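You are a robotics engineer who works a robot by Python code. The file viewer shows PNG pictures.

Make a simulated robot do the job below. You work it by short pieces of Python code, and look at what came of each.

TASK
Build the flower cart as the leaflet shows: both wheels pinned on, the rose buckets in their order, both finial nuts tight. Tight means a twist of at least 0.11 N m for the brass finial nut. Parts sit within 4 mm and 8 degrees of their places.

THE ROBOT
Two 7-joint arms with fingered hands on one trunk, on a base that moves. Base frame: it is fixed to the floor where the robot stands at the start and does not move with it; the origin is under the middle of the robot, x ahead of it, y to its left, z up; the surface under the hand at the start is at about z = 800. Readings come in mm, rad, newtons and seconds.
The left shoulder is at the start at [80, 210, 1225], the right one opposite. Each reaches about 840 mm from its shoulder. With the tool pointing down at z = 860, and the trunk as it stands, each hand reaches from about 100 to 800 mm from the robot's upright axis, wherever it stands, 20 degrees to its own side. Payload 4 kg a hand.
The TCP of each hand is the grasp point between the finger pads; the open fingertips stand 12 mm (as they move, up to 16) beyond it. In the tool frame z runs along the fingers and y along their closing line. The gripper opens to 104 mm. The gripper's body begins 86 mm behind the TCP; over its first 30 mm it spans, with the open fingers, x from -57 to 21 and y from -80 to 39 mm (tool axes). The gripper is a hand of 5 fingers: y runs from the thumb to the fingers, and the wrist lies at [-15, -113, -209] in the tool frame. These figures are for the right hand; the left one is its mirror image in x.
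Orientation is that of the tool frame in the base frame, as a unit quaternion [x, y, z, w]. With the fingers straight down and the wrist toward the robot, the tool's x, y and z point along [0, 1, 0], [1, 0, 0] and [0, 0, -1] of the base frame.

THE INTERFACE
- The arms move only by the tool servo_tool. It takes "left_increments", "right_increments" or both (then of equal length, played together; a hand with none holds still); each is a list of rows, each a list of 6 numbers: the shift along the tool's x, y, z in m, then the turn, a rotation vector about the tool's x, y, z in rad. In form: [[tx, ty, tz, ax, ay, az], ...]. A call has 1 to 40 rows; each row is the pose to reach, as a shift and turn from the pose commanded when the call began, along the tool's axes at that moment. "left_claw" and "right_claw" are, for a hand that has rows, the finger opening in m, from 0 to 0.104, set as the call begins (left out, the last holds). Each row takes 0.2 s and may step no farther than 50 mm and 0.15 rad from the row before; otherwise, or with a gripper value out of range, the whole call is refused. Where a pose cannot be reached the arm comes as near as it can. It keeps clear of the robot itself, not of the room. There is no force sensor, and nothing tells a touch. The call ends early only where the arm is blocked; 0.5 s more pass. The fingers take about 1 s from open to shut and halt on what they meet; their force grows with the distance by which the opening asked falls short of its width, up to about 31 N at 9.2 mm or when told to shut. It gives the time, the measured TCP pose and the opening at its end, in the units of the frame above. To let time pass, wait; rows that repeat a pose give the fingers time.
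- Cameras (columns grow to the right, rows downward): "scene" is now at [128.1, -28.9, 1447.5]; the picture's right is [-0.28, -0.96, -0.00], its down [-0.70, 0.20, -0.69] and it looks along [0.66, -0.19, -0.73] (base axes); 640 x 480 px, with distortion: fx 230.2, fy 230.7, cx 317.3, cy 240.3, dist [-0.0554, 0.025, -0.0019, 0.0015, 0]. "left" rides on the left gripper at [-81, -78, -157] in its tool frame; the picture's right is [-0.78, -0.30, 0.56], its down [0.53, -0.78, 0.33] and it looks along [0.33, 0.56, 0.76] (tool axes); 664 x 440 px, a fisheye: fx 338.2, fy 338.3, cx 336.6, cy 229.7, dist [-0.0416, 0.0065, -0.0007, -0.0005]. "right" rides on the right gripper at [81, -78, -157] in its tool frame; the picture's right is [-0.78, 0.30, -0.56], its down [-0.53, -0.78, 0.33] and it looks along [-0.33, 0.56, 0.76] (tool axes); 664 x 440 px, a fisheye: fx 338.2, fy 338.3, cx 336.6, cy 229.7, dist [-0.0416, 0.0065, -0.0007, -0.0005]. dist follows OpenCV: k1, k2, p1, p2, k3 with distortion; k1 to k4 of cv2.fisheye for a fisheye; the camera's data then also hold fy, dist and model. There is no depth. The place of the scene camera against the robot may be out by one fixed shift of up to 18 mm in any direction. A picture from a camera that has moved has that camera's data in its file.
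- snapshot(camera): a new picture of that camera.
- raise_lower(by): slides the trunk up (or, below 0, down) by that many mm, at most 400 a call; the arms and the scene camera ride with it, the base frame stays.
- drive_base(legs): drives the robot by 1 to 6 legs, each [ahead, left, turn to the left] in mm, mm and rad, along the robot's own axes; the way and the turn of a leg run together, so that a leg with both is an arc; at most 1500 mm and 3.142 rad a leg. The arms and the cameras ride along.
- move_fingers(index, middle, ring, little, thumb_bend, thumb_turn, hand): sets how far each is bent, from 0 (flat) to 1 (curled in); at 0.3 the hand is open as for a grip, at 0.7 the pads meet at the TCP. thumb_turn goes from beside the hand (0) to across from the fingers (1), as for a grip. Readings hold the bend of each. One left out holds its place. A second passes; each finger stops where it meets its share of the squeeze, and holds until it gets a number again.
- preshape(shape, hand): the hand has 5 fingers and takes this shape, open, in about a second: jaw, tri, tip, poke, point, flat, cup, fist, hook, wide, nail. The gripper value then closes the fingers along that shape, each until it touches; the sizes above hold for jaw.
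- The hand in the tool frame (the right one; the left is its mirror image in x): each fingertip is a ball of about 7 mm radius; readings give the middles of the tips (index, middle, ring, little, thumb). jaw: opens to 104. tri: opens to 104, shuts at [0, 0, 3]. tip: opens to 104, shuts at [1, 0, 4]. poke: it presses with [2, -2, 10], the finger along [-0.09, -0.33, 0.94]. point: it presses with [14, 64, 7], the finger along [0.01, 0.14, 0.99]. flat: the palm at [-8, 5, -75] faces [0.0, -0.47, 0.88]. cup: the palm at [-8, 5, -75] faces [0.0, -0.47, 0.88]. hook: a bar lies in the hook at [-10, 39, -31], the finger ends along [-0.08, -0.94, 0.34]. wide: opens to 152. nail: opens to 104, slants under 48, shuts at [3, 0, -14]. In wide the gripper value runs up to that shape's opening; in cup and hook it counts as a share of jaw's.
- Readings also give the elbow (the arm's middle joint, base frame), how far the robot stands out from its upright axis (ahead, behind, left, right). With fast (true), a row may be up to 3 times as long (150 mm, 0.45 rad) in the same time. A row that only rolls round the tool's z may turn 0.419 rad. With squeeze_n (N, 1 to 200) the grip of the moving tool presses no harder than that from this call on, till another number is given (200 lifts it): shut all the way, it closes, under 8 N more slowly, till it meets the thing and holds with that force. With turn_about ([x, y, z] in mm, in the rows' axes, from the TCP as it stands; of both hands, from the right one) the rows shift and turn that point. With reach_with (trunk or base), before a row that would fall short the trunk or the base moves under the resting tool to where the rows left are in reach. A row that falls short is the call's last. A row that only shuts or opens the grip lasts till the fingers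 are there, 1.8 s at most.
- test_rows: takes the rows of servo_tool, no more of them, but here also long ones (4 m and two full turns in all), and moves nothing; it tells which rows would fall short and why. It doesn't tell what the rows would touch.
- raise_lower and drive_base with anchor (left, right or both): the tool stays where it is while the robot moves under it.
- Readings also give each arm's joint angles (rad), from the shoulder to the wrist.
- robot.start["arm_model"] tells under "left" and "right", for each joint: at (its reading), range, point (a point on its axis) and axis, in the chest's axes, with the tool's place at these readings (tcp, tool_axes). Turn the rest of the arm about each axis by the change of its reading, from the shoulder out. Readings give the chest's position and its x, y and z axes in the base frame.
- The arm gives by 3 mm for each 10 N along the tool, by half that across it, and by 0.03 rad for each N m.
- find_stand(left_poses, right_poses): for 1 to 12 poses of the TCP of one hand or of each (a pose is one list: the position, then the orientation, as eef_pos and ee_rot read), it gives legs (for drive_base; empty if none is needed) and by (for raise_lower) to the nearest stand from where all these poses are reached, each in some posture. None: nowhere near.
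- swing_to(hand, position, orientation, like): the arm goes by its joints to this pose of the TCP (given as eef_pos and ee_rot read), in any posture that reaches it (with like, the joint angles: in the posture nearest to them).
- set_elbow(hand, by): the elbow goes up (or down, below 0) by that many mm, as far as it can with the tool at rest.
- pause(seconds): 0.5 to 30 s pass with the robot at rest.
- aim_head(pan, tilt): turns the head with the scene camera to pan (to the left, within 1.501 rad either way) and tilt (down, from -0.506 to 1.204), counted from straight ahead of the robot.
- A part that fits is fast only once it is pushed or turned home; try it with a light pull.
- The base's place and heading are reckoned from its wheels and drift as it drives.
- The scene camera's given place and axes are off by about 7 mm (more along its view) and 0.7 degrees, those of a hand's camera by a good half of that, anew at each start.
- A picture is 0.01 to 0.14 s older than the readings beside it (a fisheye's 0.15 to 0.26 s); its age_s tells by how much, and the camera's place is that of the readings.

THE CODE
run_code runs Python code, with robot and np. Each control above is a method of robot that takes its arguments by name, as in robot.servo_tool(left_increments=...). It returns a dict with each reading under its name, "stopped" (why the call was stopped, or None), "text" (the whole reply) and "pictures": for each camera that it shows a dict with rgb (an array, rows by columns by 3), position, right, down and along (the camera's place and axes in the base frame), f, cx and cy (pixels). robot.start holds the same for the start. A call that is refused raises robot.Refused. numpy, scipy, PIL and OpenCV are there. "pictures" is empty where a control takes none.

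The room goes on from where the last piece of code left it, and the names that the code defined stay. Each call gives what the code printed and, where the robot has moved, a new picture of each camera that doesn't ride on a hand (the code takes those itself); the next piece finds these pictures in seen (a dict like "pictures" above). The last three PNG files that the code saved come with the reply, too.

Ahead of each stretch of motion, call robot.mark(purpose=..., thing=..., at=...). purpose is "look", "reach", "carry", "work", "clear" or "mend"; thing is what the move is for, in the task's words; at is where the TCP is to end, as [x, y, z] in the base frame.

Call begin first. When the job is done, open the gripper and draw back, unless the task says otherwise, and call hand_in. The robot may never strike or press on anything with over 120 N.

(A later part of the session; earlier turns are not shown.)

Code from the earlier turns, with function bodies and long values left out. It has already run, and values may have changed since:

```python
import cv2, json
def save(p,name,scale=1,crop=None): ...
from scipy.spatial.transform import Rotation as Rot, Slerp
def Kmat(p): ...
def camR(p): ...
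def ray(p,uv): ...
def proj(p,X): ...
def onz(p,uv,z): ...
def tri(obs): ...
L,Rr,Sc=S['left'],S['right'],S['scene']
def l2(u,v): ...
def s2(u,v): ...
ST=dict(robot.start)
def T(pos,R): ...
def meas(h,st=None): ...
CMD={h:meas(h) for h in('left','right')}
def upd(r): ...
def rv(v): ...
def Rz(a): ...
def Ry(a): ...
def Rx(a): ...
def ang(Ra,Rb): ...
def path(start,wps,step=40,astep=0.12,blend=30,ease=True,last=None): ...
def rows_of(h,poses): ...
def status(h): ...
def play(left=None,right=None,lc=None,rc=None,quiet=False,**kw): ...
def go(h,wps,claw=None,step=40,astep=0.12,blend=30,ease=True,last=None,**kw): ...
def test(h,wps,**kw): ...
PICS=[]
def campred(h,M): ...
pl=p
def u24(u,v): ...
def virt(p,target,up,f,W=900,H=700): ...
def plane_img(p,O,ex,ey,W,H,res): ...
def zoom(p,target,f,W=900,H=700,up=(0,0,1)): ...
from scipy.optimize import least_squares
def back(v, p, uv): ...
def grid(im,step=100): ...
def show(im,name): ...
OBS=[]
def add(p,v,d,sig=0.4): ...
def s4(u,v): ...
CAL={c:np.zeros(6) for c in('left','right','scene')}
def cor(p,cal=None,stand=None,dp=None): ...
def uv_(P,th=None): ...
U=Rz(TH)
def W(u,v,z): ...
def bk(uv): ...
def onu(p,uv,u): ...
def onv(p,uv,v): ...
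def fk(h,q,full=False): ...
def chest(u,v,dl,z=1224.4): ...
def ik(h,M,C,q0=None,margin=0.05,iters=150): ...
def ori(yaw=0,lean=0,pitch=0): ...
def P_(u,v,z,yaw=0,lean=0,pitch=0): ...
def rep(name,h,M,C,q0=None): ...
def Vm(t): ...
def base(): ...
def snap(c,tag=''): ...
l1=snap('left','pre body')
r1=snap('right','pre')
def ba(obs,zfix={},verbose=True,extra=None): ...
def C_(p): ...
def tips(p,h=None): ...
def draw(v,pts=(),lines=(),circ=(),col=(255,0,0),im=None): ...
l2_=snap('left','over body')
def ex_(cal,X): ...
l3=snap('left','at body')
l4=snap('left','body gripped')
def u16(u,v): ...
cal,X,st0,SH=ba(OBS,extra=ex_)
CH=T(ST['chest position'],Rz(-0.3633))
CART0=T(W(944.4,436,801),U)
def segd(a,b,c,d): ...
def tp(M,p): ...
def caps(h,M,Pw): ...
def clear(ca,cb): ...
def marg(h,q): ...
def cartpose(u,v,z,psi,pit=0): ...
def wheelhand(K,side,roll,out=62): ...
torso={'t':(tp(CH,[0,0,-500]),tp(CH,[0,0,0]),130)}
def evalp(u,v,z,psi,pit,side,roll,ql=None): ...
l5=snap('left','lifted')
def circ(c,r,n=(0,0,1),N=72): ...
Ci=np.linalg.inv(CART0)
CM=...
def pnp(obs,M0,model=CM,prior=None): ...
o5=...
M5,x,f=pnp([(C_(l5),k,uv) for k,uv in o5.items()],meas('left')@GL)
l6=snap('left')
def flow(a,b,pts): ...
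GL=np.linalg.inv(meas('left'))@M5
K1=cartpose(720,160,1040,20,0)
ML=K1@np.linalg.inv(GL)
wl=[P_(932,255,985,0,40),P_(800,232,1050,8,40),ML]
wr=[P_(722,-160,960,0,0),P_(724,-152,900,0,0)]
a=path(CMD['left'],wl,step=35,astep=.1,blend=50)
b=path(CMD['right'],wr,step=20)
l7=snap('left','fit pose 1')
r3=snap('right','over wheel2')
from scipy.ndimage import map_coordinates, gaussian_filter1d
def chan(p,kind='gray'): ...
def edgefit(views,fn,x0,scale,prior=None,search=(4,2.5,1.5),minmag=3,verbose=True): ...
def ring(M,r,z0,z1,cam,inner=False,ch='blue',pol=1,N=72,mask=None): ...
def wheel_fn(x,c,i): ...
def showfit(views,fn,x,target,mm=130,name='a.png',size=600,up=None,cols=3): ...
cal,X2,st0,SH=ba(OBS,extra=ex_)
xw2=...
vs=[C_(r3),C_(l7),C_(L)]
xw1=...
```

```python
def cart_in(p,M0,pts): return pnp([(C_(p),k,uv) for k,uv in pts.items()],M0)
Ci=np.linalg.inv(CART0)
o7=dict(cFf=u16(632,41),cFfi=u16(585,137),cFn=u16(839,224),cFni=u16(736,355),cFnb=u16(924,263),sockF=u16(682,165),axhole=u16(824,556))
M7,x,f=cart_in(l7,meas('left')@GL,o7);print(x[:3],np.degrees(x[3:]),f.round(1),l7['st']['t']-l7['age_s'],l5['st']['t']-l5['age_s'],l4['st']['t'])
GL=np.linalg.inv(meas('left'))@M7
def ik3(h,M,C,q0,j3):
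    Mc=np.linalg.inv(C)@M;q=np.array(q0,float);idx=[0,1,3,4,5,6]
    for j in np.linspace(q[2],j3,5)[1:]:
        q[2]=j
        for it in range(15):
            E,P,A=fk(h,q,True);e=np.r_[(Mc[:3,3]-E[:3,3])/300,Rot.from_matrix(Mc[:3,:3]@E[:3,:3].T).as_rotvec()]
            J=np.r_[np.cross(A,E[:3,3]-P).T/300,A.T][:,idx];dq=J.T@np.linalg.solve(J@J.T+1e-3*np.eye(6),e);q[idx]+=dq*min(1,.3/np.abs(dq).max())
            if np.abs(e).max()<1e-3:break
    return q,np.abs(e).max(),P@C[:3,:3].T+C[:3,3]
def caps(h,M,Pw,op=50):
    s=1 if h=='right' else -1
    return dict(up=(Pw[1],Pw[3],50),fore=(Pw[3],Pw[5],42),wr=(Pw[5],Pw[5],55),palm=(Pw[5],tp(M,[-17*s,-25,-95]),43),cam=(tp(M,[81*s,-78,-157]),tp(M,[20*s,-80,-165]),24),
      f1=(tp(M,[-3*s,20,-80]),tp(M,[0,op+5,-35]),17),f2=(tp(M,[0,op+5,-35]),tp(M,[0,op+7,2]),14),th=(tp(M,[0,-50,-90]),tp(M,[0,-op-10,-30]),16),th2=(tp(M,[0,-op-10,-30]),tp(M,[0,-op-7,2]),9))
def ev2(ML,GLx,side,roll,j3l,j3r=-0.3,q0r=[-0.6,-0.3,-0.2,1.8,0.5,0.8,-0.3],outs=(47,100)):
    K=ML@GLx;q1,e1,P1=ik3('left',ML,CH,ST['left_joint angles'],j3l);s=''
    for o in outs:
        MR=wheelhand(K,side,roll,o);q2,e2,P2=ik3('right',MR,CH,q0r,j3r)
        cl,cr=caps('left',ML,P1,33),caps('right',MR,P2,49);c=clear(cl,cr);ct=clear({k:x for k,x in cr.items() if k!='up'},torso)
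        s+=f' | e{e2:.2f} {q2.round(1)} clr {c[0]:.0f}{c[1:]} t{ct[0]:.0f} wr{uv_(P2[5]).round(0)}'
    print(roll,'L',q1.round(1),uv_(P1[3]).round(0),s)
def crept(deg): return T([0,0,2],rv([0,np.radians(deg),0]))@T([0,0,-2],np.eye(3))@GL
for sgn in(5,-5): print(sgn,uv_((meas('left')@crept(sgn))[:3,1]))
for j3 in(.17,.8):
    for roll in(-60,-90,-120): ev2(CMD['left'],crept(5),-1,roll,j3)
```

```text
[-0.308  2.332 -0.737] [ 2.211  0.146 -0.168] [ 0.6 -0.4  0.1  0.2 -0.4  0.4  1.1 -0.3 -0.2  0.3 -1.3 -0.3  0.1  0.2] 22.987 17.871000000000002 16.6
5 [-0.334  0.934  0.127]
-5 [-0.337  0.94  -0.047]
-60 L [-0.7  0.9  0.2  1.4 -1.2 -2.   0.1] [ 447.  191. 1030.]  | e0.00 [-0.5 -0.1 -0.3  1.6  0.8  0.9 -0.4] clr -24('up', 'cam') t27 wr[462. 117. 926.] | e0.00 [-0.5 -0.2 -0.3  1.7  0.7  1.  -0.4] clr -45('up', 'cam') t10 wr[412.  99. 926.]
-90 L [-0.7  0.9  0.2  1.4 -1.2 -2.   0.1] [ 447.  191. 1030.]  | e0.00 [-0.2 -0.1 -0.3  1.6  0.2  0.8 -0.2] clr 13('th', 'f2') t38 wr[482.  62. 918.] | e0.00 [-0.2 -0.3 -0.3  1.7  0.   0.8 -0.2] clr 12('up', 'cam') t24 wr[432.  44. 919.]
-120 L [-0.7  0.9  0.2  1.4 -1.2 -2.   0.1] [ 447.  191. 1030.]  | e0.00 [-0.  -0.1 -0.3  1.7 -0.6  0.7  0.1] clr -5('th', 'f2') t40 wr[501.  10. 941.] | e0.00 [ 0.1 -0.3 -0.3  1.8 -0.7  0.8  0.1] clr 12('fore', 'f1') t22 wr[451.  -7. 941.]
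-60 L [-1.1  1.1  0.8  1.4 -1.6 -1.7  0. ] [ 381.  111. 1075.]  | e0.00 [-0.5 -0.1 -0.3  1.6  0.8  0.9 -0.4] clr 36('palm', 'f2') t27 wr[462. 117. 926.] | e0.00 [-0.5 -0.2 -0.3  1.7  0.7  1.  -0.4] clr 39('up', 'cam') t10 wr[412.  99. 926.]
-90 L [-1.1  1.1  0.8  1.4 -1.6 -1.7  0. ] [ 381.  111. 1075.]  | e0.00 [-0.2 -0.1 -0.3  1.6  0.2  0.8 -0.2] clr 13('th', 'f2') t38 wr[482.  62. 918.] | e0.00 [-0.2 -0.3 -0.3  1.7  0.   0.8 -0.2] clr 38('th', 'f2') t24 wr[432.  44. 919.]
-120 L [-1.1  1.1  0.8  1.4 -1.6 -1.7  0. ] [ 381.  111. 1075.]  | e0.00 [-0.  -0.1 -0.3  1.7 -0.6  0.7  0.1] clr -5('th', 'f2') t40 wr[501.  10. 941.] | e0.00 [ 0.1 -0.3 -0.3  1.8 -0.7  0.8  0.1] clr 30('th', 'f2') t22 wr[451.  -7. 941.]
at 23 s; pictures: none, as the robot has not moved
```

```python
import itertools
Gx=crept(5);out=[]
q0l=np.array(ST['left_joint angles'])
for u,v,z,psi,lean in itertools.product((720,780),(230,290),(1040,),(10,25,40),(15,30)):
    ML=P_(u,v,z,psi,lean);K=ML@Gx
    hd=uv_(tp(K,[0,165,85]))
    q1,e1,P1=ik3('left',ML,CH,q0l,0.1)
    if e1>.01 or marg('left',q1)[0]<0.0: print('x',(u,v,z,psi,lean),q1.round(1));continue
    cl=caps('left',ML,P1,33)
    for roll in(-45,-70,-95):
        cs=[]
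        for o in(47,100):
            MR=wheelhand(K,-1,roll,o);q2,e2,P2=ik3('right',MR,CH,[-0.6,-0.3,-0.2,1.8,0.5,0.8,-0.3],-0.3)
            cr=caps('right',MR,P2,49);cs.append((clear(cl,cr),clear({k:x for k,x in cr.items() if k!='up'},torso)[0],marg('right',q2)[0],e2))
        out.append((min(cs[0][0][0],cs[1][0][0],cs[1][1]+15),(u,v,z,psi,lean,roll),cs[0][0][1:],cs[1][0][1:],round(cs[1][1]),marg('left',q1),cs[1][2],uv_(P2[5]).round(0),hd.round(0)))
for o in sorted(out,key=lambda o:-o[0])[:14]: print(round(o[0]),*o[1:])
```

```text
x (720, 230, 1040, 40, 15) [-0.6  0.9  0.1  1.4 -0.9 -2.1  0.6]
x (720, 230, 1040, 40, 30) [-0.6  1.   0.1  1.1 -1.1 -2.1  0.5]
x (720, 290, 1040, 40, 15) [-0.5  0.9  0.1  1.5 -0.9 -2.1  0.5]
x (720, 290, 1040, 40, 30) [-0.5  0.9  0.1  1.3 -1.1 -2.1  0.4]
51 (780, 230, 1040, 40, 30, -45) ('cam', 'f1') ('cam', 'f2') 55 (np.float64(0.02), 5) 1.11 [545.  28. 921.] [ 691.  335. 1052.]
47 (780, 230, 1040, 40, 15, -70) ('palm', 'f2') ('cam', 'f2') 63 (np.float64(0.05), 5) 1.18 [577. -10. 920.] [ 692.  334. 1016.]
47 (780, 290, 1040, 40, 15, -70) ('palm', 'f2') ('cam', 'f2') 65 (np.float64(0.07), 5) 1.24 [577.  50. 920.] [ 692.  394. 1016.]
41 (780, 230, 1040, 40, 15, -45) ('th2', 'th2') ('cam', 'f2') 56 (np.float64(0.05), 5) 1.05 [548.  25. 941.] [ 692.  334. 1016.]
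39 (780, 230, 1040, 25, 15, -70) ('palm', 'f2') ('up', 'cam') 49 (np.float64(0.14), 5) 1.07 [522.  51. 920.] [ 722.  353. 1016.]
34 (780, 230, 1040, 25, 30, -70) ('palm', 'f2') ('up', 'cam') 49 (np.float64(0.12), 5) 1.14 [520.  55. 900.] [ 721.  355. 1052.]
34 (780, 290, 1040, 40, 30, -70) ('palm', 'f2') ('cam', 'f2') 65 (np.float64(0.04), 5) 1.22 [574.  54. 900.] [ 691.  395. 1052.]
34 (780, 230, 1040, 40, 30, -70) ('palm', 'f2') ('cam', 'f2') 62 (np.float64(0.02), 5) 1.23 [574.  -6. 900.] [ 691.  335. 1052.]
32 (780, 290, 1040, 40, 30, -45) ('fore', 'cam') ('up', 'cam') 57 (np.float64(0.04), 5) 1.19 [545.  88. 921.] [ 691.  395. 1052.]
26 (780, 230, 1040, 10, 15, -95) ('palm', 'f2') ('up', 'cam') 41 (np.float64(0.2), 5) 1.03 [493.  75. 920.] [ 756.  364. 1016.]
26 (780, 230, 1040, 40, 15, -95) ('palm', 'f2') ('th', 'f2') 79 (np.float64(0.05), 5) 1.05 [609. -48. 920.] [ 692.  334. 1016.]
26 (780, 290, 1040, 40, 15, -95) ('palm', 'f2') ('th', 'f2') 78 (np.float64(0.07), 5) 1.14 [609.  12. 920.] [ 692.  394. 1016.]
26 (720, 230, 1040, 25, 15, -95) ('palm', 'f2') ('th', 'f2') 34 (np.float64(0.01), 5) 0.92 [483.   6. 920.] [ 662.  353. 1016.]
26 (720, 290, 1040, 25, 15, -95) ('palm', 'f2') ('up', 'cam') 38 (np.float64(0.02), 5) 0.99 [483.  66. 920.] [ 662.  413. 1016.]
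at 23 s; pictures: none, as the robot has not moved
```

```python
ML1=P_(790,235,1060,32,15)
ev2(ML1,crept(5),-1,-50,0.1)
Gw=P_(725,-149.9,827,0,0)
robot.mark(purpose='reach',thing='wheel',at=list(Gw[:3,3].round()))
upd(robot.move_fingers(index=.22,middle=.22,thumb_bend=.22,hand='right'));print(ST['right_fingertips'],ST['right_bend'])
ft=np.array(ST['right_fingertips']);assert ft[0,1]>61 and ft[4,1]<-61
go('right',Gw,step=25,last=7)
r4=snap('right','round wheel2');save(r4,'r.png',2)
print(ST['t'])
```

```text
-50 L [-0.5  1.1  0.1  1.2 -0.8 -1.9  0.5] [ 507.  227. 1066.]  | e0.00 [-0.3  0.2 -0.3  1.4  0.7  0.6  0.1] clr 30('fore', 'cam') t68 wr[581.  85. 956.] | e0.00 [-0.2  0.  -0.3  1.6  0.6  0.6  0.1] clr 36('fore', 'cam') t54 wr[536.  57. 955.]
[[6.3, 67.1, -2.5], [-10.9, 71.9, 3.1], [-25.1, -7.3, -55.4], [-36.4, -8.8, -61.4], [-1.7, -66.4, -1.3]] [0.23, 0.22, 0.95, 0.96, 0.29, 0.97]
right pos [ 638.4 -370.7  828. ] err [-1.5  1.6  1. ] rot err [0.002 0.001 0.002] grip 119.5 q [0.794, 0.379, -0.724, 1.56, 0.304, -1.196, -0.079]
25.5
at 26 s; pictures: scene, r.png
```

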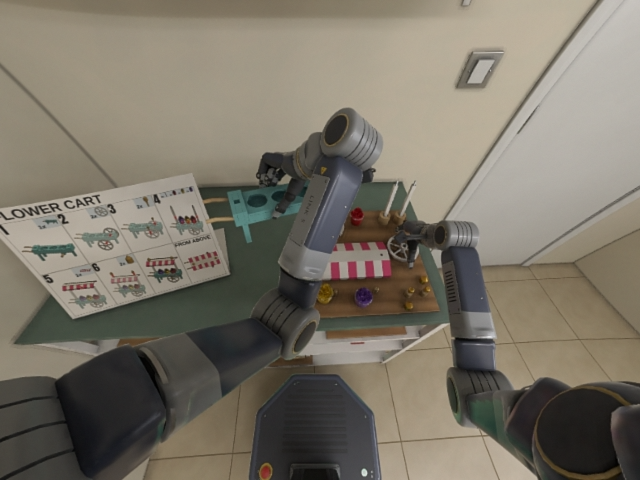

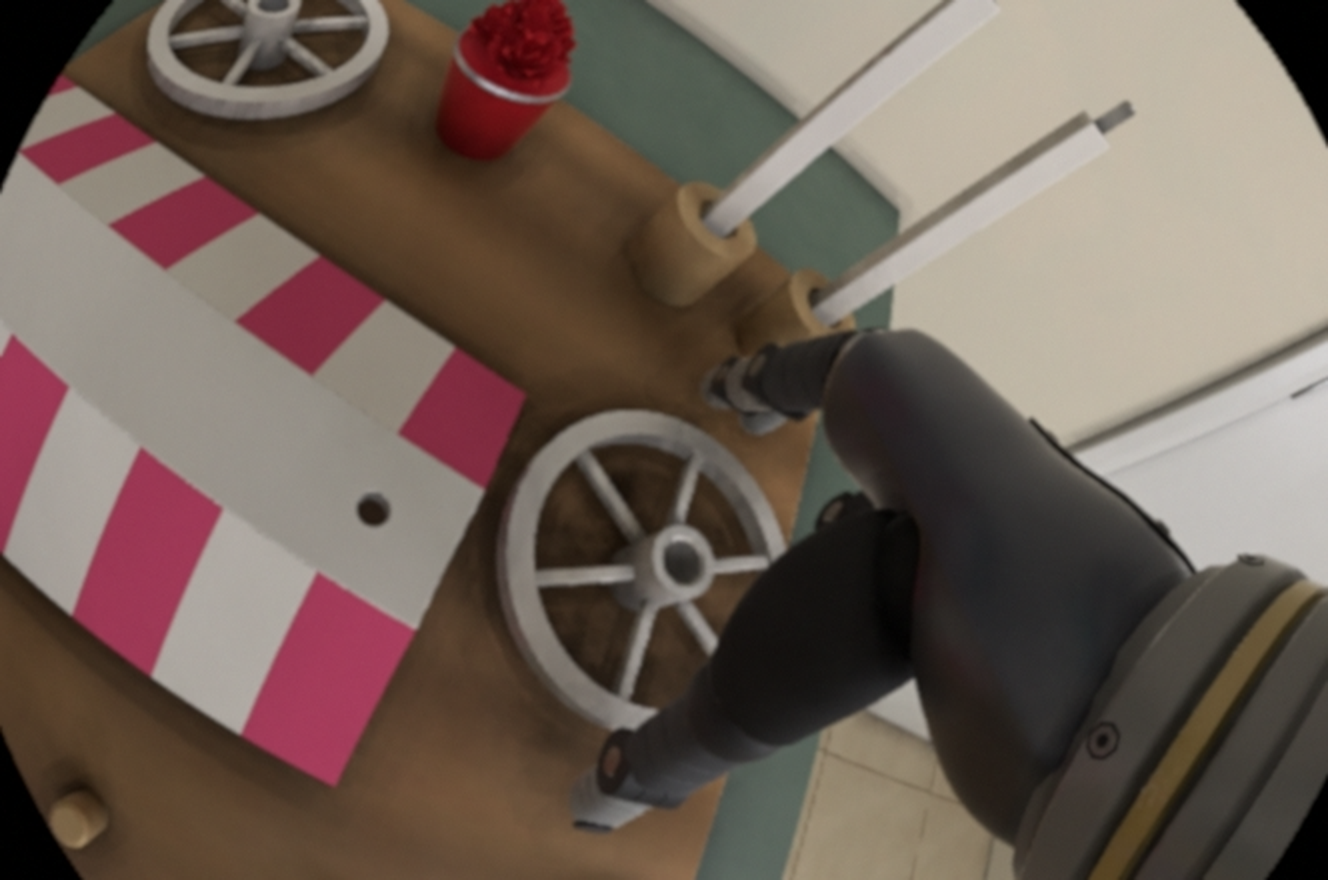

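```python
r4b=snap('right');print(ST['t'],r4['age_s'],r4b['age_s'],flow(r4,r4b,[l2(373,509),l2(683,561),l2(415,630),l2(527,396)]).round(2))
def handmask(p):
    return None
def wheel6(x,c,i,mask=None):
    M=WM0@T(x[:3],rv([x[3],x[4],0]))
    return [ring(M,49.5,-4.2,4.2,c,N=120),ring(M,41.5,-4.2,4.2,c,True,N=120),ring(M,6.1,12.5,12.5,c,True,N=24)]
WM0=T(W(725,-149.9,824),U)
x,_=edgefit([C_(r4b)],wheel6,np.zeros(5),[1,1,1,.01,.01],prior=[5,5,5,.002,.002],search=(5,3,1.5))
Wm=WM0@T(x[:3],rv([x[3],x[4],0]));print(x,uv_(Wm[:3,3]),'in tool',tp(np.linalg.inv(meas('right')),Wm[:3,3]))
showfit([C_(r4b)],wheel6,x,Wm[:3,3],size=900)
```

```text
25.5 0.229 0.229 [[ 0.01 -0.01]
 [ 0.06  0.18]
 [ 0.09  0.56]
 [ 0.48  0.21]]
n 189 med 0.2 in 0.88
[ 0.601  0.008 -4.988 -0.    -0.011] [ 725.601 -149.892  819.012] in tool [-1.014  2.562  8.982]
at 26 s; pictures: a.png
```

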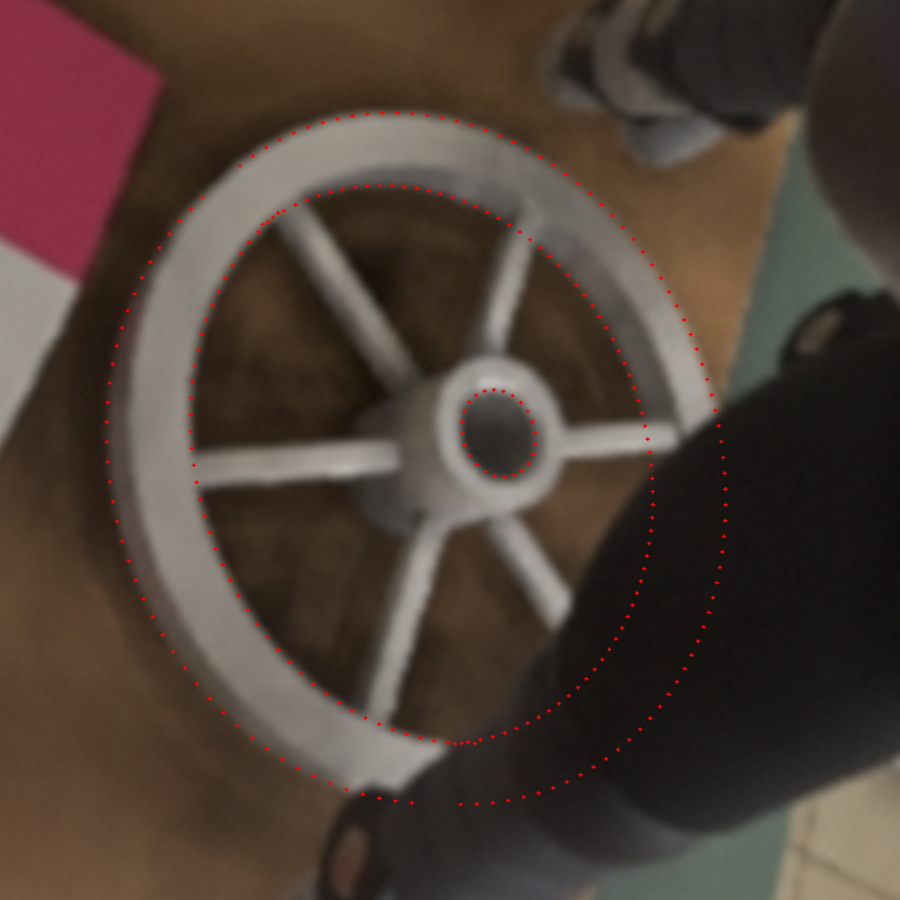

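```python
def refine(p,uv,kind='corner',win=3):
    g=cv2.cvtColor(p['rgb'],cv2.COLOR_RGB2GRAY)
    c=np.array([[uv]],np.float32);cv2.cornerSubPix(g,c,(win,win),(-1,-1),(3,30,.01));return c[0,0]
add(r4b,None,dict(h2=l2(373,509),hub2=l2(683,561),G9=l2(527,396),F9=l2(485,487),N9=l2(415,630),E9=l2(336,787),N8=l2(318,573),N7=l2(223,511),N6=l2(141,447),N5=l2(69,388),N4=l2(12,334),post2=l2(1129,107),tabBR=l2(899,211),hold1=l2(717,221)),.5)
PICS[l7['id']]['loose']=True
OBS2=[o if o[0]!=l7['id'] else (o[0],o[1],o[2],1.5) for o in OBS]
cal,X2,st0,SH=ba(OBS2,extra=ex_);CAL.update(cal)
print({k:uv_(v).round(1).tolist() for k,v in X2.items() if k in('h1','h2','hub1','hub2','tBL','tFR','footC','axN','post1','post2','pin1','pin2')})
def wheel_fn2(x,c,i):
    M=T(x[:3],np.eye(3));Ro,Ri,hh,rb=x[3:7];h=4.2
    return [ring(M,Ro,-h,h,c,N=100),ring(M,Ri,-h,h,c,True,N=100),ring(M,rb,hh,hh,c,True,N=24)]
vs=[C_(r4b),C_(r3),C_(r1),C_(Rr)]
xw2,_=edgefit(vs,wheel_fn2,np.r_[X2['hub2']-[0,0,13],49,41,13,6.1],np.ones(7));print(uv_(xw2[:3]),xw2[3:],tp(np.linalg.inv(meas('right')),xw2[:3]))
showfit(vs,wheel_fn2,xw2,xw2[:3],name='a.png',cols=2)
ims=[]
for p in (r1,r3,r4b):
    t=tips(p);a=virt(C_(p),t[0],-p['down'],1500,500,400);b=virt(C_(p),t[4],-p['down'],1500,500,400)
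    ims.append(np.vstack([draw(a,circ=[(x,7) for x in t]),draw(b,circ=[(x,7) for x in t])]))
show(np.hstack(ims),'b.png')
```

```text
cost 142.8099512367499 282
{'left': [-2.137, 0.9867, 7.4849, 0.0022, 0.0065, -0.0128], 'right': [2.3357, 4.8881, -1.5929, 0.002, -0.0023, -0.0039], 'scene': [0.1463, -0.614, 8.3905, 0.012, 0.008, -0.01]} [-1.121  0.652  0.006] [-1.568  0.067 -6.287]
[(1, 'cFnb', array([ 1.6, -0.1])), (2, 'lfBR', array([-1.8,  1. ])), (15, 'hub1', array([1.7, 0.9])), (15, 'tBL', array([0.4, 1.3])), (15, 'lfBR', array([-0.3,  1.8]))]
{'axN': [870.4, 393.8, 845.6], 'footC': [940.3, 341.4, 800.0], 'h1': [687.9, 115.6, 839.4], 'h2': [689.7, -71.4, 839.5], 'hub1': [819.9, 77.2, 833.3], 'hub2': [725.1, -151.8, 834.0], 'pin1': [571.7, -129.2, 842.9], 'pin2': [572.1, -174.4, 843.0], 'post1': [845.8, -114.5, 989.3], 'post2': [847.2, -169.4, 988.8], 'tBL': [897.7, 146.1, 807.8], 'tFR': [523.3, -210.1, 808.0]}
n 663 med 0.31 in 0.71
[ 725.169 -151.623  823.769] [49.653 41.719 10.805  5.816] [-2.738  2.118  4.224]
at 26 s; pictures: a.png, b.png
```

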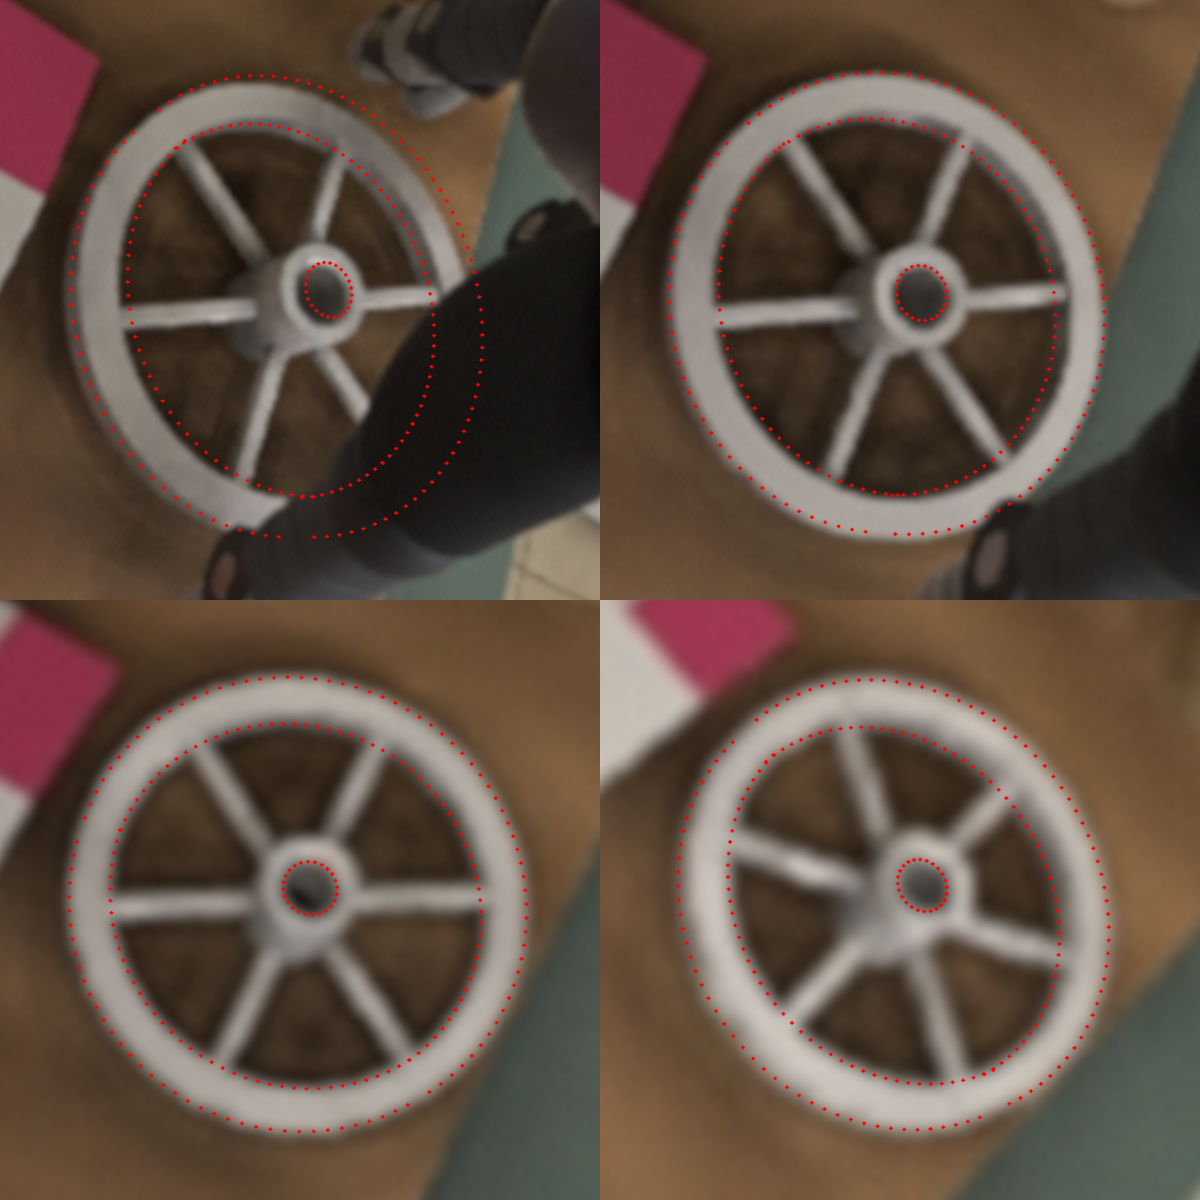

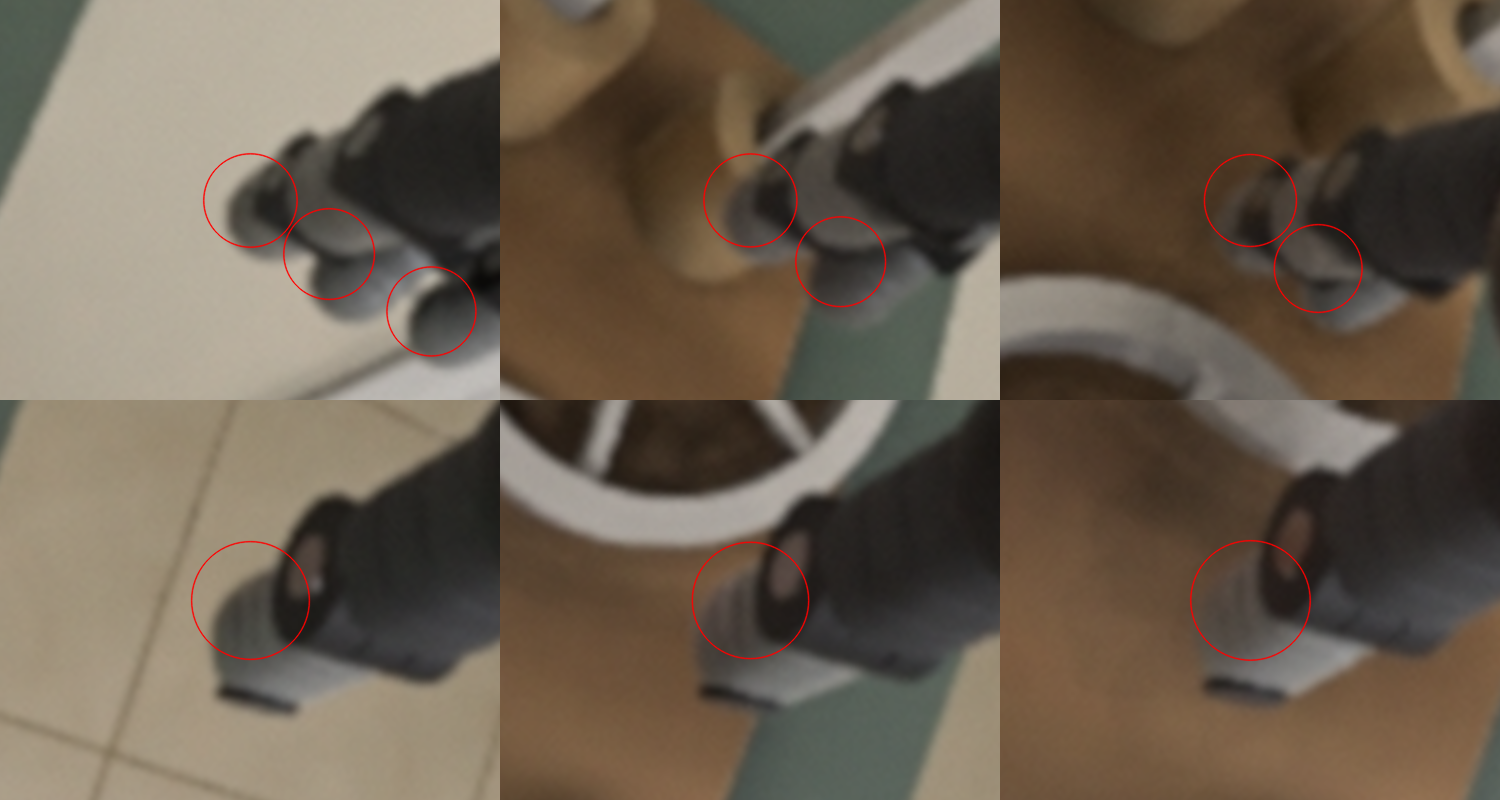

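```python
NOM=np.array([[6,59,3],[-11,59,4],[-28,60,0],[-43,57,-19],[0,-60,2.]])
def tipsn(p):
    h=p['cam'];m=meas(h,p['st']);N=NOM*([1,1,1] if h=='right' else [-1,1,1]);return N@m[:3,:3].T+m[:3,3]
ims=[];VT={}
for p in (pl,r1):
    t=tipsn(p);a=virt(p,t[1],-p['down'],3000,800,600);b=virt(p,t[4],-p['down'],3000,800,600);VT[p['cam']]=(a,b)
    ims.append(np.hstack([draw(a,circ=[(x,7) for x in t],pts=t),draw(b,circ=[(x,7) for x in t],pts=t)]))
    print(p['st'][p['cam']+'_fingertips'],proj(a,t[:3]).round(0),proj(a,tips(p)[:3]).round(0))
show(np.vstack(ims),'b.png')
```

```text
[[-6.6, 58.3, 2.7], [11.1, 59.2, 4.1], [28.5, 59.7, 0.5], [42.5, 56.7, -18.7], [-0.2, -59.0, 1.8]] [[559. 172.]
 [400. 300.]
 [206. 390.]] [[565. 173.]
 [399. 299.]
 [207. 398.]]
[[5.8, 57.4, 3.4], [-10.1, 58.7, 4.1], [-28.2, 58.1, 0.0], [-43.5, 57.3, -18.6], [0.3, -59.3, 2.0]] [[239. 171.]
 [400. 300.]
 [596. 391.]] [[232. 191.]
 [390. 297.]
 [592. 411.]]
at 26 s; pictures: b.png
```

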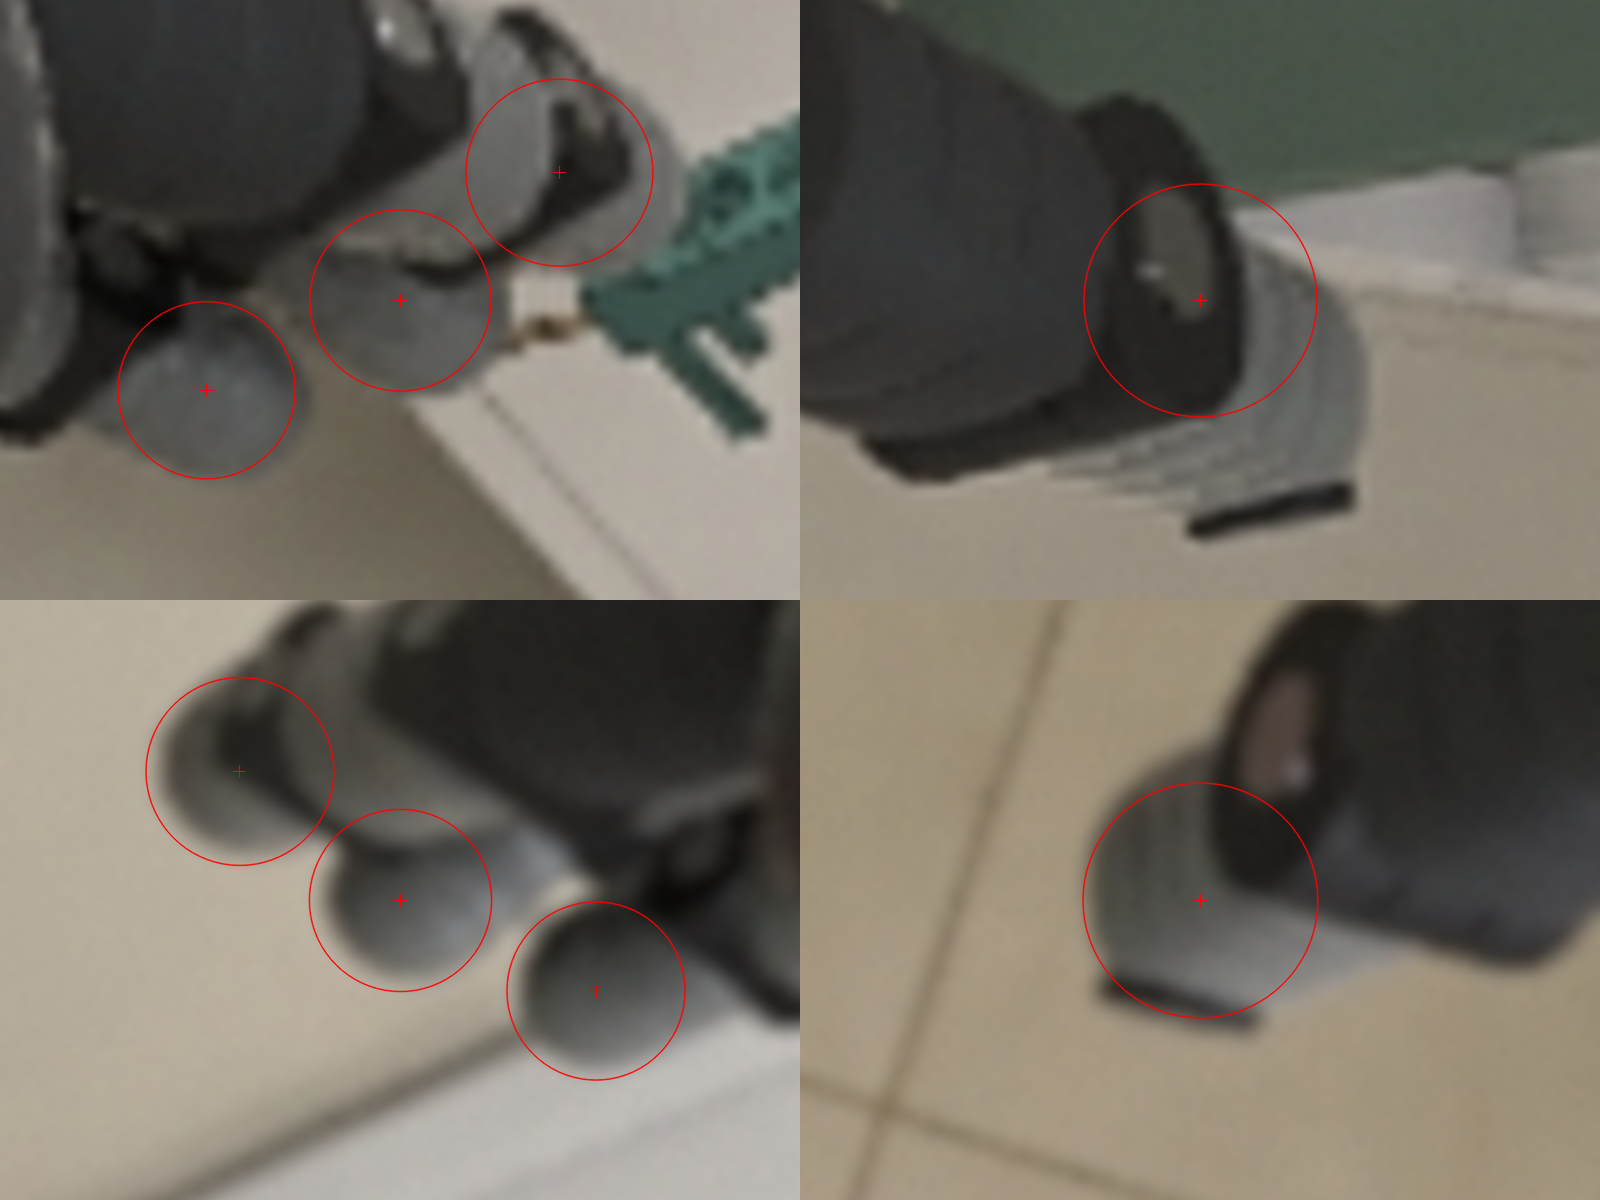

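```python
TIPOBS=[]
for p,uvs,th_ in((pl,[(590,170),(420,303),(222,396)],(455,345)),(r1,[(252,160),(412,290),(606,382)],(405,260))):
    t=tipsn(p);a,b=VT[p['cam']]
    for i in range(3): TIPOBS.append((p,t[i],back(a,p,uvs[i]),.8))
    TIPOBS.append((p,t[4],back(b,p,th_),2.5))
def ex2(cal,X):
    return np.r_[ex_(cal,X),np.concatenate([(proj(cor(p,cal[p['cam']]),P)-uv)/s for p,P,uv,s in TIPOBS])]
cal,X2,st0,SH=ba(OBS2,extra=ex2);CAL.update(cal)
print([(proj(C_(p),P)-uv).round(1).tolist() for p,P,uv,s in TIPOBS])
print({k:uv_(v).round(1).tolist() for k,v in X2.items() if k in('h1','h2','hub1','hub2','tBL','tFR','footC','axN','post1','post2','pin1','pin2')})
print('hub top in tool',tp(np.linalg.inv(meas('right')),X2['hub2']))
def wheel_fn3(x,c,i):
    M=T(x[:3],np.eye(3));Ro,Ri,h,rb=x[3:7];hh=x[7]
    return [ring(M,Ro,-h,h,c,N=100),ring(M,Ri,-h,h,c,True,N=100),ring(M,rb,hh,hh,c,True,N=24)]
vs=[C_(r4b),C_(r3)]
xw2,_=edgefit(vs,wheel_fn3,np.r_[X2['hub2']-[0,0,13],49,41,4.2,6.1,13],np.ones(8),prior=[9,9,9,3,3,.3,1,3]);print(uv_(xw2[:3]),xw2[3:],tp(np.linalg.inv(meas('right')),xw2[:3]))
```

```text
cost 148.15787293753215 282
{'left': [-3.8513, 0.2618, 9.8024, 0.0033, 0.0054, -0.0115], 'right': [-0.1458, 1.491, -0.8744, 0.0023, -0.0028, -0.0026], 'scene': [-0.261, -0.6816, 9.1933, 0.0122, 0.0073, -0.0084]} [ 0.31  -0.359  0.006] [ 1.306  1.851 -7.044]
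[(1, 'cFnb', array([ 1.7, -0.1])), (2, 'lfBR', array([-1.8,  1. ])), (15, 'hub1', array([1.5, 1. ])), (15, 'tBL', array([0.4, 1.4])), (15, 'lfBR', array([-0.1,  1.6]))]
[[3.7, -6.1], [3.7, -6.2], [2.9, -6.4], [3.4, -2.7], [-0.2, -0.1], [-0.3, -0.2], [-0.2, -0.3], [0.4, 1.9]]
{'axN': [872.8, 395.5, 846.7], 'footC': [942.7, 343.2, 800.9], 'h1': [690.2, 118.4, 840.5], 'h2': [691.8, -67.9, 840.5], 'hub1': [821.6, 80.0, 834.4], 'hub2': [727.1, -148.0, 834.7], 'pin1': [574.2, -125.4, 843.7], 'pin2': [574.6, -170.4, 843.6], 'post1': [847.4, -111.1, 989.4], 'post2': [848.7, -165.8, 988.9], 'tBL': [899.1, 148.3, 809.3], 'tFR': [525.9, -205.9, 808.8]}
hub top in tool [ 0.845  4.039 -6.71 ]
n 360 med 0.29 in 0.83
[ 729.592 -150.591  814.233] [51.398 43.324  4.308  6.643 12.067] [-1.727  6.559 13.755]
at 26 s; pictures: none, as the robot has not moved
```

```python
def shifted(M,du=0,dv=0,dz=0): 
    N=M.copy();N[:3,3]+=W(du,dv,dz);return N
Gw=shifted(CMD['right'],3,0,-4.3)
play(right=[Gw]*3)
r5=snap('right','round wheel2 settled')
WM0=T(W(726,-149,821),U)
x,_=edgefit([C_(r5)],wheel6,np.zeros(5),[1,1,1,.01,.01],prior=[5,5,5,.002,.002],search=(5,3,1.5))
Wm=WM0@T(x[:3],rv([x[3],x[4],0]));print(x,uv_(Wm[:3,3]),'in tool',tp(np.linalg.inv(meas('right')),Wm[:3,3]))
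x,_=edgefit([C_(r4b)],wheel6,np.zeros(5),[1,1,1,.01,.01],prior=[5,5,5,.002,.002],search=(5,3,1.5));print('prev',x)
play(right=[CMD['right']]*2,rc=0)
print(ST['right_fingertips'],ST['right_bend'],ST['t'])
r6=snap('right','wheel2 gripped');save(r6,'r.png',2)
x,_=edgefit([C_(r6)],wheel6,np.zeros(5),[1,1,1,.01,.01],prior=[5,5,5,.05,.05],search=(5,3,1.5))
Wm=WM0@T(x[:3],rv([x[3],x[4],0]));print(x,uv_(Wm[:3,3]),'in tool',tp(np.linalg.inv(meas('right')),Wm[:3,3]))
```

```text
right pos [ 642.  -371.8  823.9] err [-0.8  1.4  1.2] rot err [0.002 0.001 0.002] grip 119.5 q [0.785, 0.386, -0.723, 1.538, 0.307, -1.18, -0.079]
n 180 med 0.18 in 0.89
[ 2.911  1.074  1.59   0.    -0.014] [ 728.911 -147.926  822.59 ] in tool [0.863 2.1   1.308]
n 188 med 0.19 in 0.89
prev [ 1.07   1.259 -1.774  0.    -0.012]
right pos [ 640.9 -371.4  824.2] err [-1.9  1.8  1.5] rot err [0.002 0.001 0.002] grip 94.7 q [0.785, 0.387, -0.723, 1.538, 0.307, -1.182, -0.077]
[[9.4, 54.0, 3.7], [-8.2, 52.6, 3.5], [-24.5, -6.6, -61.7], [-36.0, -8.7, -67.0], [1.0, -54.2, 2.8]] [0.34, 0.34, 0.99, 1.0, 0.31, 0.98] 27.8
n 170 med 0.21 in 0.88
[ 1.393 -0.135  0.719 -0.002 -0.025] [ 727.393 -149.135  821.719] in tool [-0.377  1.752  2.478]
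at 28 s; pictures: scene, r.png
```

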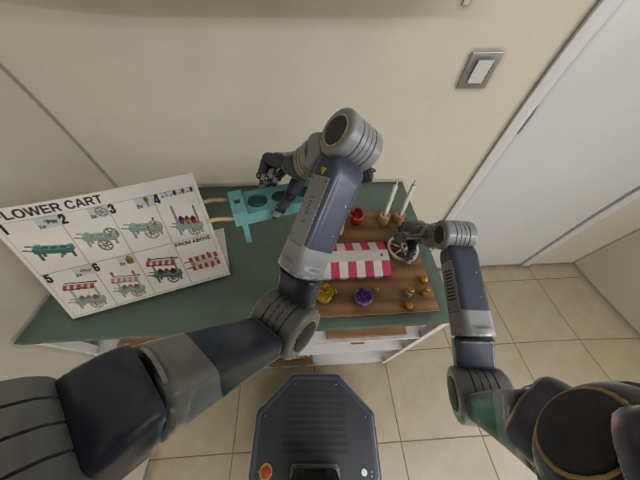

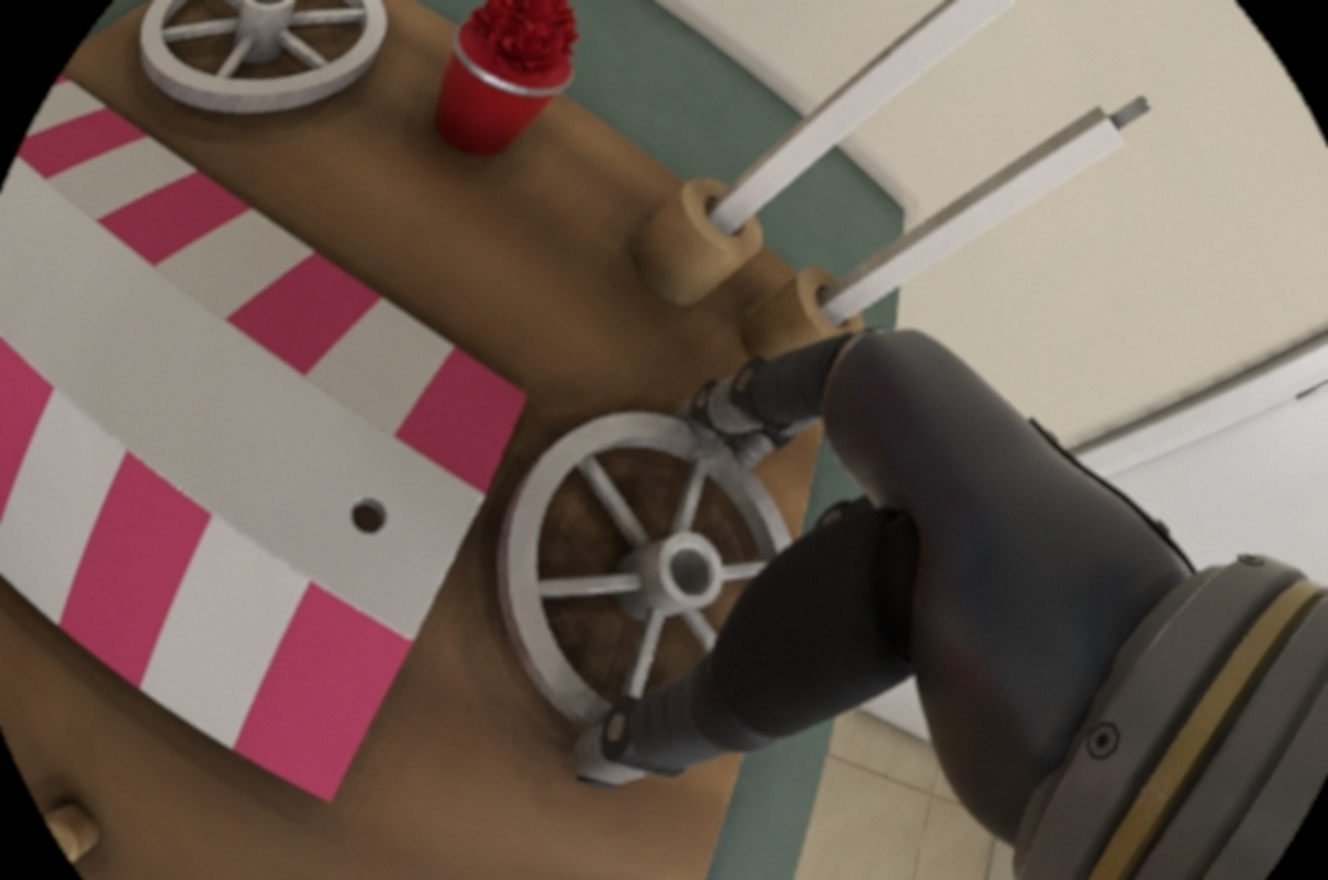

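```python
import inspect
def edgefit(views,fn,x0,scale,prior=None,search=(4,2.5,1.5),minmag=3,verbose=True,fs=.4):
    x=np.array(x0,float);xp=x.copy();cache={}
    for s in search:
        M=[]
        for i,c in enumerate(views):
            for j,(P,Q,Tn,ch,pol) in enumerate(fn(x,c,i)):
                if len(P)==0: continue
                key=(i,ch)
                if key not in cache: cache[key]=[c['rgb'][...,k].astype(float) for k in range(3)] if ch=='rgb' else [chan(c,ch)]
                a=np.atleast_2d(proj(c,P));t=np.atleast_2d(proj(c,P+Tn*.2))-a;t/=np.linalg.norm(t,axis=1,keepdims=True)+1e-9
                n=np.c_[-t[:,1],t[:,0]];sg=np.where(((np.atleast_2d(proj(c,Q))-a)*n).sum(1)<0,-1,1);n*=sg[:,None]
                g=np.arange(-s-1,s+1.01,.25);ds=[]
                for im in cache[key]:
                    pr=0
                    for o in(-1,0,1):
                        xy=a[:,None]+g[None,:,None]*n[:,None]+o*t[:,None]
                        pr=pr+map_coordinates(im,[xy[...,1],xy[...,0]],order=1,mode='nearest')/3
                    ds.append(gaussian_filter1d(pr,2.5,axis=1,order=1,mode='nearest')*4)
                d=np.sqrt(np.mean(np.square(ds),0)) if pol==0 else ds[0]*pol
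                dd=d[:,4:-4];k=dd.argmax(1)+4;r=np.arange(len(k));m=d[r,k]
                den=d[r,k-1]-2*m+d[r,k+1];off=np.where(den<-1e-9,.5*(d[r,k-1]-d[r,k+1])/np.minimum(den,-1e-9),0)
                H,Wd=c['rgb'].shape[:2]
                ok=(m>minmag)&(k>4)&(k<len(g)-5)&(a[:,0]>2)&(a[:,1]>2)&(a[:,0]<Wd-3)&(a[:,1]<H-3)
                if c['model']=='fisheye': ok&=np.hypot(a[:,0]-c['cx'],a[:,1]-c['cy'])<345
                M.append((i,j,a+(g[k]+np.clip(off,-1,1)*.25)[:,None]*n,n,ok))
        def res(y):
            r=[];cur={}
            for i,j,tg,n,ok in M:
                if i not in cur: cur[i]=fn(y,views[i],i)
                P=cur[i][j][0];r.append((((np.atleast_2d(proj(views[i],P))-tg)*n).sum(1))[ok])
            if prior is not None: r.append((y-xp)/np.array(prior)*.5)
            return np.concatenate(r)
        sc=np.array(scale,float);xb=x.copy()
        sol=least_squares(lambda z:res(xb+(z-1)*sc),np.ones(len(x)),loss='cauchy',f_scale=max(fs,s/5),diff_step=1e-4,max_nfev=25);x=xb+(sol.x-1)*sc
    if verbose: print('n',len(sol.fun),'med',np.median(np.abs(sol.fun)).round(2),'in',(np.abs(sol.fun)<.6).mean().round(2))
    return x,M
def seg(M,a,b,N=10,ch='rgb',pol=0,inside=(0,0,0),m=.08):
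    a,b=np.array(a,float),np.array(b,float);t=np.linspace(m,1-m,N)[:,None];P=a+t*(b-a);R=M[:3,:3];d=(b-a)/np.linalg.norm(b-a)
    return (P@R.T+M[:3,3],(P+np.array(inside))@R.T+M[:3,3],np.tile(R@d,(N,1)),ch,pol)
def cylsil(M,a,b,r,cam,N=10,ch='rgb',pol=0,r2=None,sides=(1,-1)):
    A,B=tp(M,a),tp(M,b);d=(B-A)/np.linalg.norm(B-A);o=cam['position']-A;o=o-d*(o@d);D=np.linalg.norm(o);o/=D;n=np.cross(d,o);out=[]
    t=np.linspace(0,1,N)[:,None];rr=r+((r2 if r2 is not None else r)-r)*t;c=rr/D
    for s in sides:
        Q=A+t*(B-A);out.append((Q+rr*(c*o+s*np.sqrt(1-c*c)*n),Q,np.tile(d,(N,1)),ch,pol))
    return out
DN=['hw','hl','bw','zt','zd','zb','ss','sh','hp','hr','ay','az','ar','at','ah']
DIM=dict(zip(DN,[34.3,108,27.5,93.5,85,55.5,93,5.6,52,21,-45,46,5.6,73.5,67]))
AXX=Ry(np.pi/2)
def cart_edges(M,D,c,rear=False):
    hw,hl,bw,zt,zd,zb=[D[k] for k in DN[:6]];f=-hl;g=-hl+bw;sh=D['sh'];s=-D['ss']
    E=[seg(M,[-hw,f,zt],[hw,f,zt],14),seg(M,[hw,f,zt],[hw,g,zt],8),seg(M,[-hw,g,zt],[hw,g,zt],14),seg(M,[-hw,f,zt],[-hw,g,zt],8),
       seg(M,[hw,f,zb],[hw,f,zt],8),seg(M,[-hw,f,zb],[hw,f,zb],12),seg(M,[-hw,f,zb],[-hw,f,zt],8),seg(M,[-hw,f,zb],[-hw,-58,zb],12),seg(M,[-hw,-30,zb],[-hw,15,zb],10),
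       seg(M,[hw,-65,zd],[hw,70 if rear else 0,zd],16),seg(M,[-hw,-75,zd],[-hw,10,zd],12)]
    q=[[-sh,s-sh,zt],[sh,s-sh,zt],[sh,s+sh,zt],[-sh,s+sh,zt]]
    E+=[seg(M,q[i],q[(i+1)%4],4,m=.25) for i in range(4)]
    for k in((-1,0,1) if rear else(-1,0)): E.append(ring(M@T([0,k*D['hp'],zd],np.eye(3)),D['hr'],0,0,c,ch='rgb',pol=0,N=28))
    if rear:
        q=[[-sh,-s-sh,zt],[sh,-s-sh,zt],[sh,-s+sh,zt],[-sh,-s+sh,zt]];E+=[seg(M,q[i],q[(i+1)%4],3,m=.25) for i in range(4)]
        E+=[seg(M,[0,hl,zt],[hw,hl,zt],6),seg(M,[hw,hl,zt],[hw,hl-bw,zt],4)]
    E+=cylsil(M,[-hw-6,D['ay'],D['az']],[-D['at']+4,D['ay'],D['az']],D['ar'],c,14,'rg',1)
    return E
def pose6(M0,x): return M0@T(x[:3],rv(x[3:6]))
PV=T([0,0,70],np.eye(3));PVi=np.linalg.inv(PV)
Mc0=T((X2['sockF']+X2['sockR'])/2-[0,0,93.5],U@Rz(.008))
free=['hw','hl','bw','zd','zb','sh','hp','hr','ay','az','ar','ss']
def cart_fn(x,c,i):
    D=dict(DIM);D.update(zip(free,x[6:6+len(free)]));M=pose6(Mc0,x)
    if i>0: M=T(x[18+3*(i-1):21+3*(i-1)],np.eye(3))@M
    return cart_edges(M,D,c,rear=i>0)
vs=[C_(l3),C_(l2_),C_(l1)]
xc,_=edgefit(vs,cart_fn,np.r_[np.zeros(6),[DIM[k] for k in free],np.zeros(6)],[1,1,1,.01,.01,.01]+[1]*18,prior=[5,5,5,.01,.01,.03]+[2]*11+[.2]+[.7]*6,search=(6,4,2.5,1.5))
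print(xc[:6],dict(zip(free,xc[6:18].round(2))),xc[18:],uv_(pose6(Mc0,xc)[:3,3]))
showfit(vs,cart_fn,xc,tp(Mc0,[-10,-30,65]),mm=230,size=800,cols=2)
```

```text
n 721 med 0.17 in 0.94
[-0.438  3.328  0.421  0.022 -0.001 -0.001] {'hw': np.float64(34.69), 'hl': np.float64(106.63), 'bw': np.float64(27.44), 'zd': np.float64(85.34), 'zb': np.float64(57.53), 'sh': np.float64(5.89), 'hp': np.float64(52.21), 'hr': np.float64(21.29), 'ay': np.float64(-44.37), 'az': np.float64(45.47), 'ar': np.float64(6.01), 'ss': np.float64(93.08)} [ 0.185 -2.029  0.505  0.041 -2.639  1.033] [945.992 444.147 801.492]
at 28 s; pictures: a.png
```

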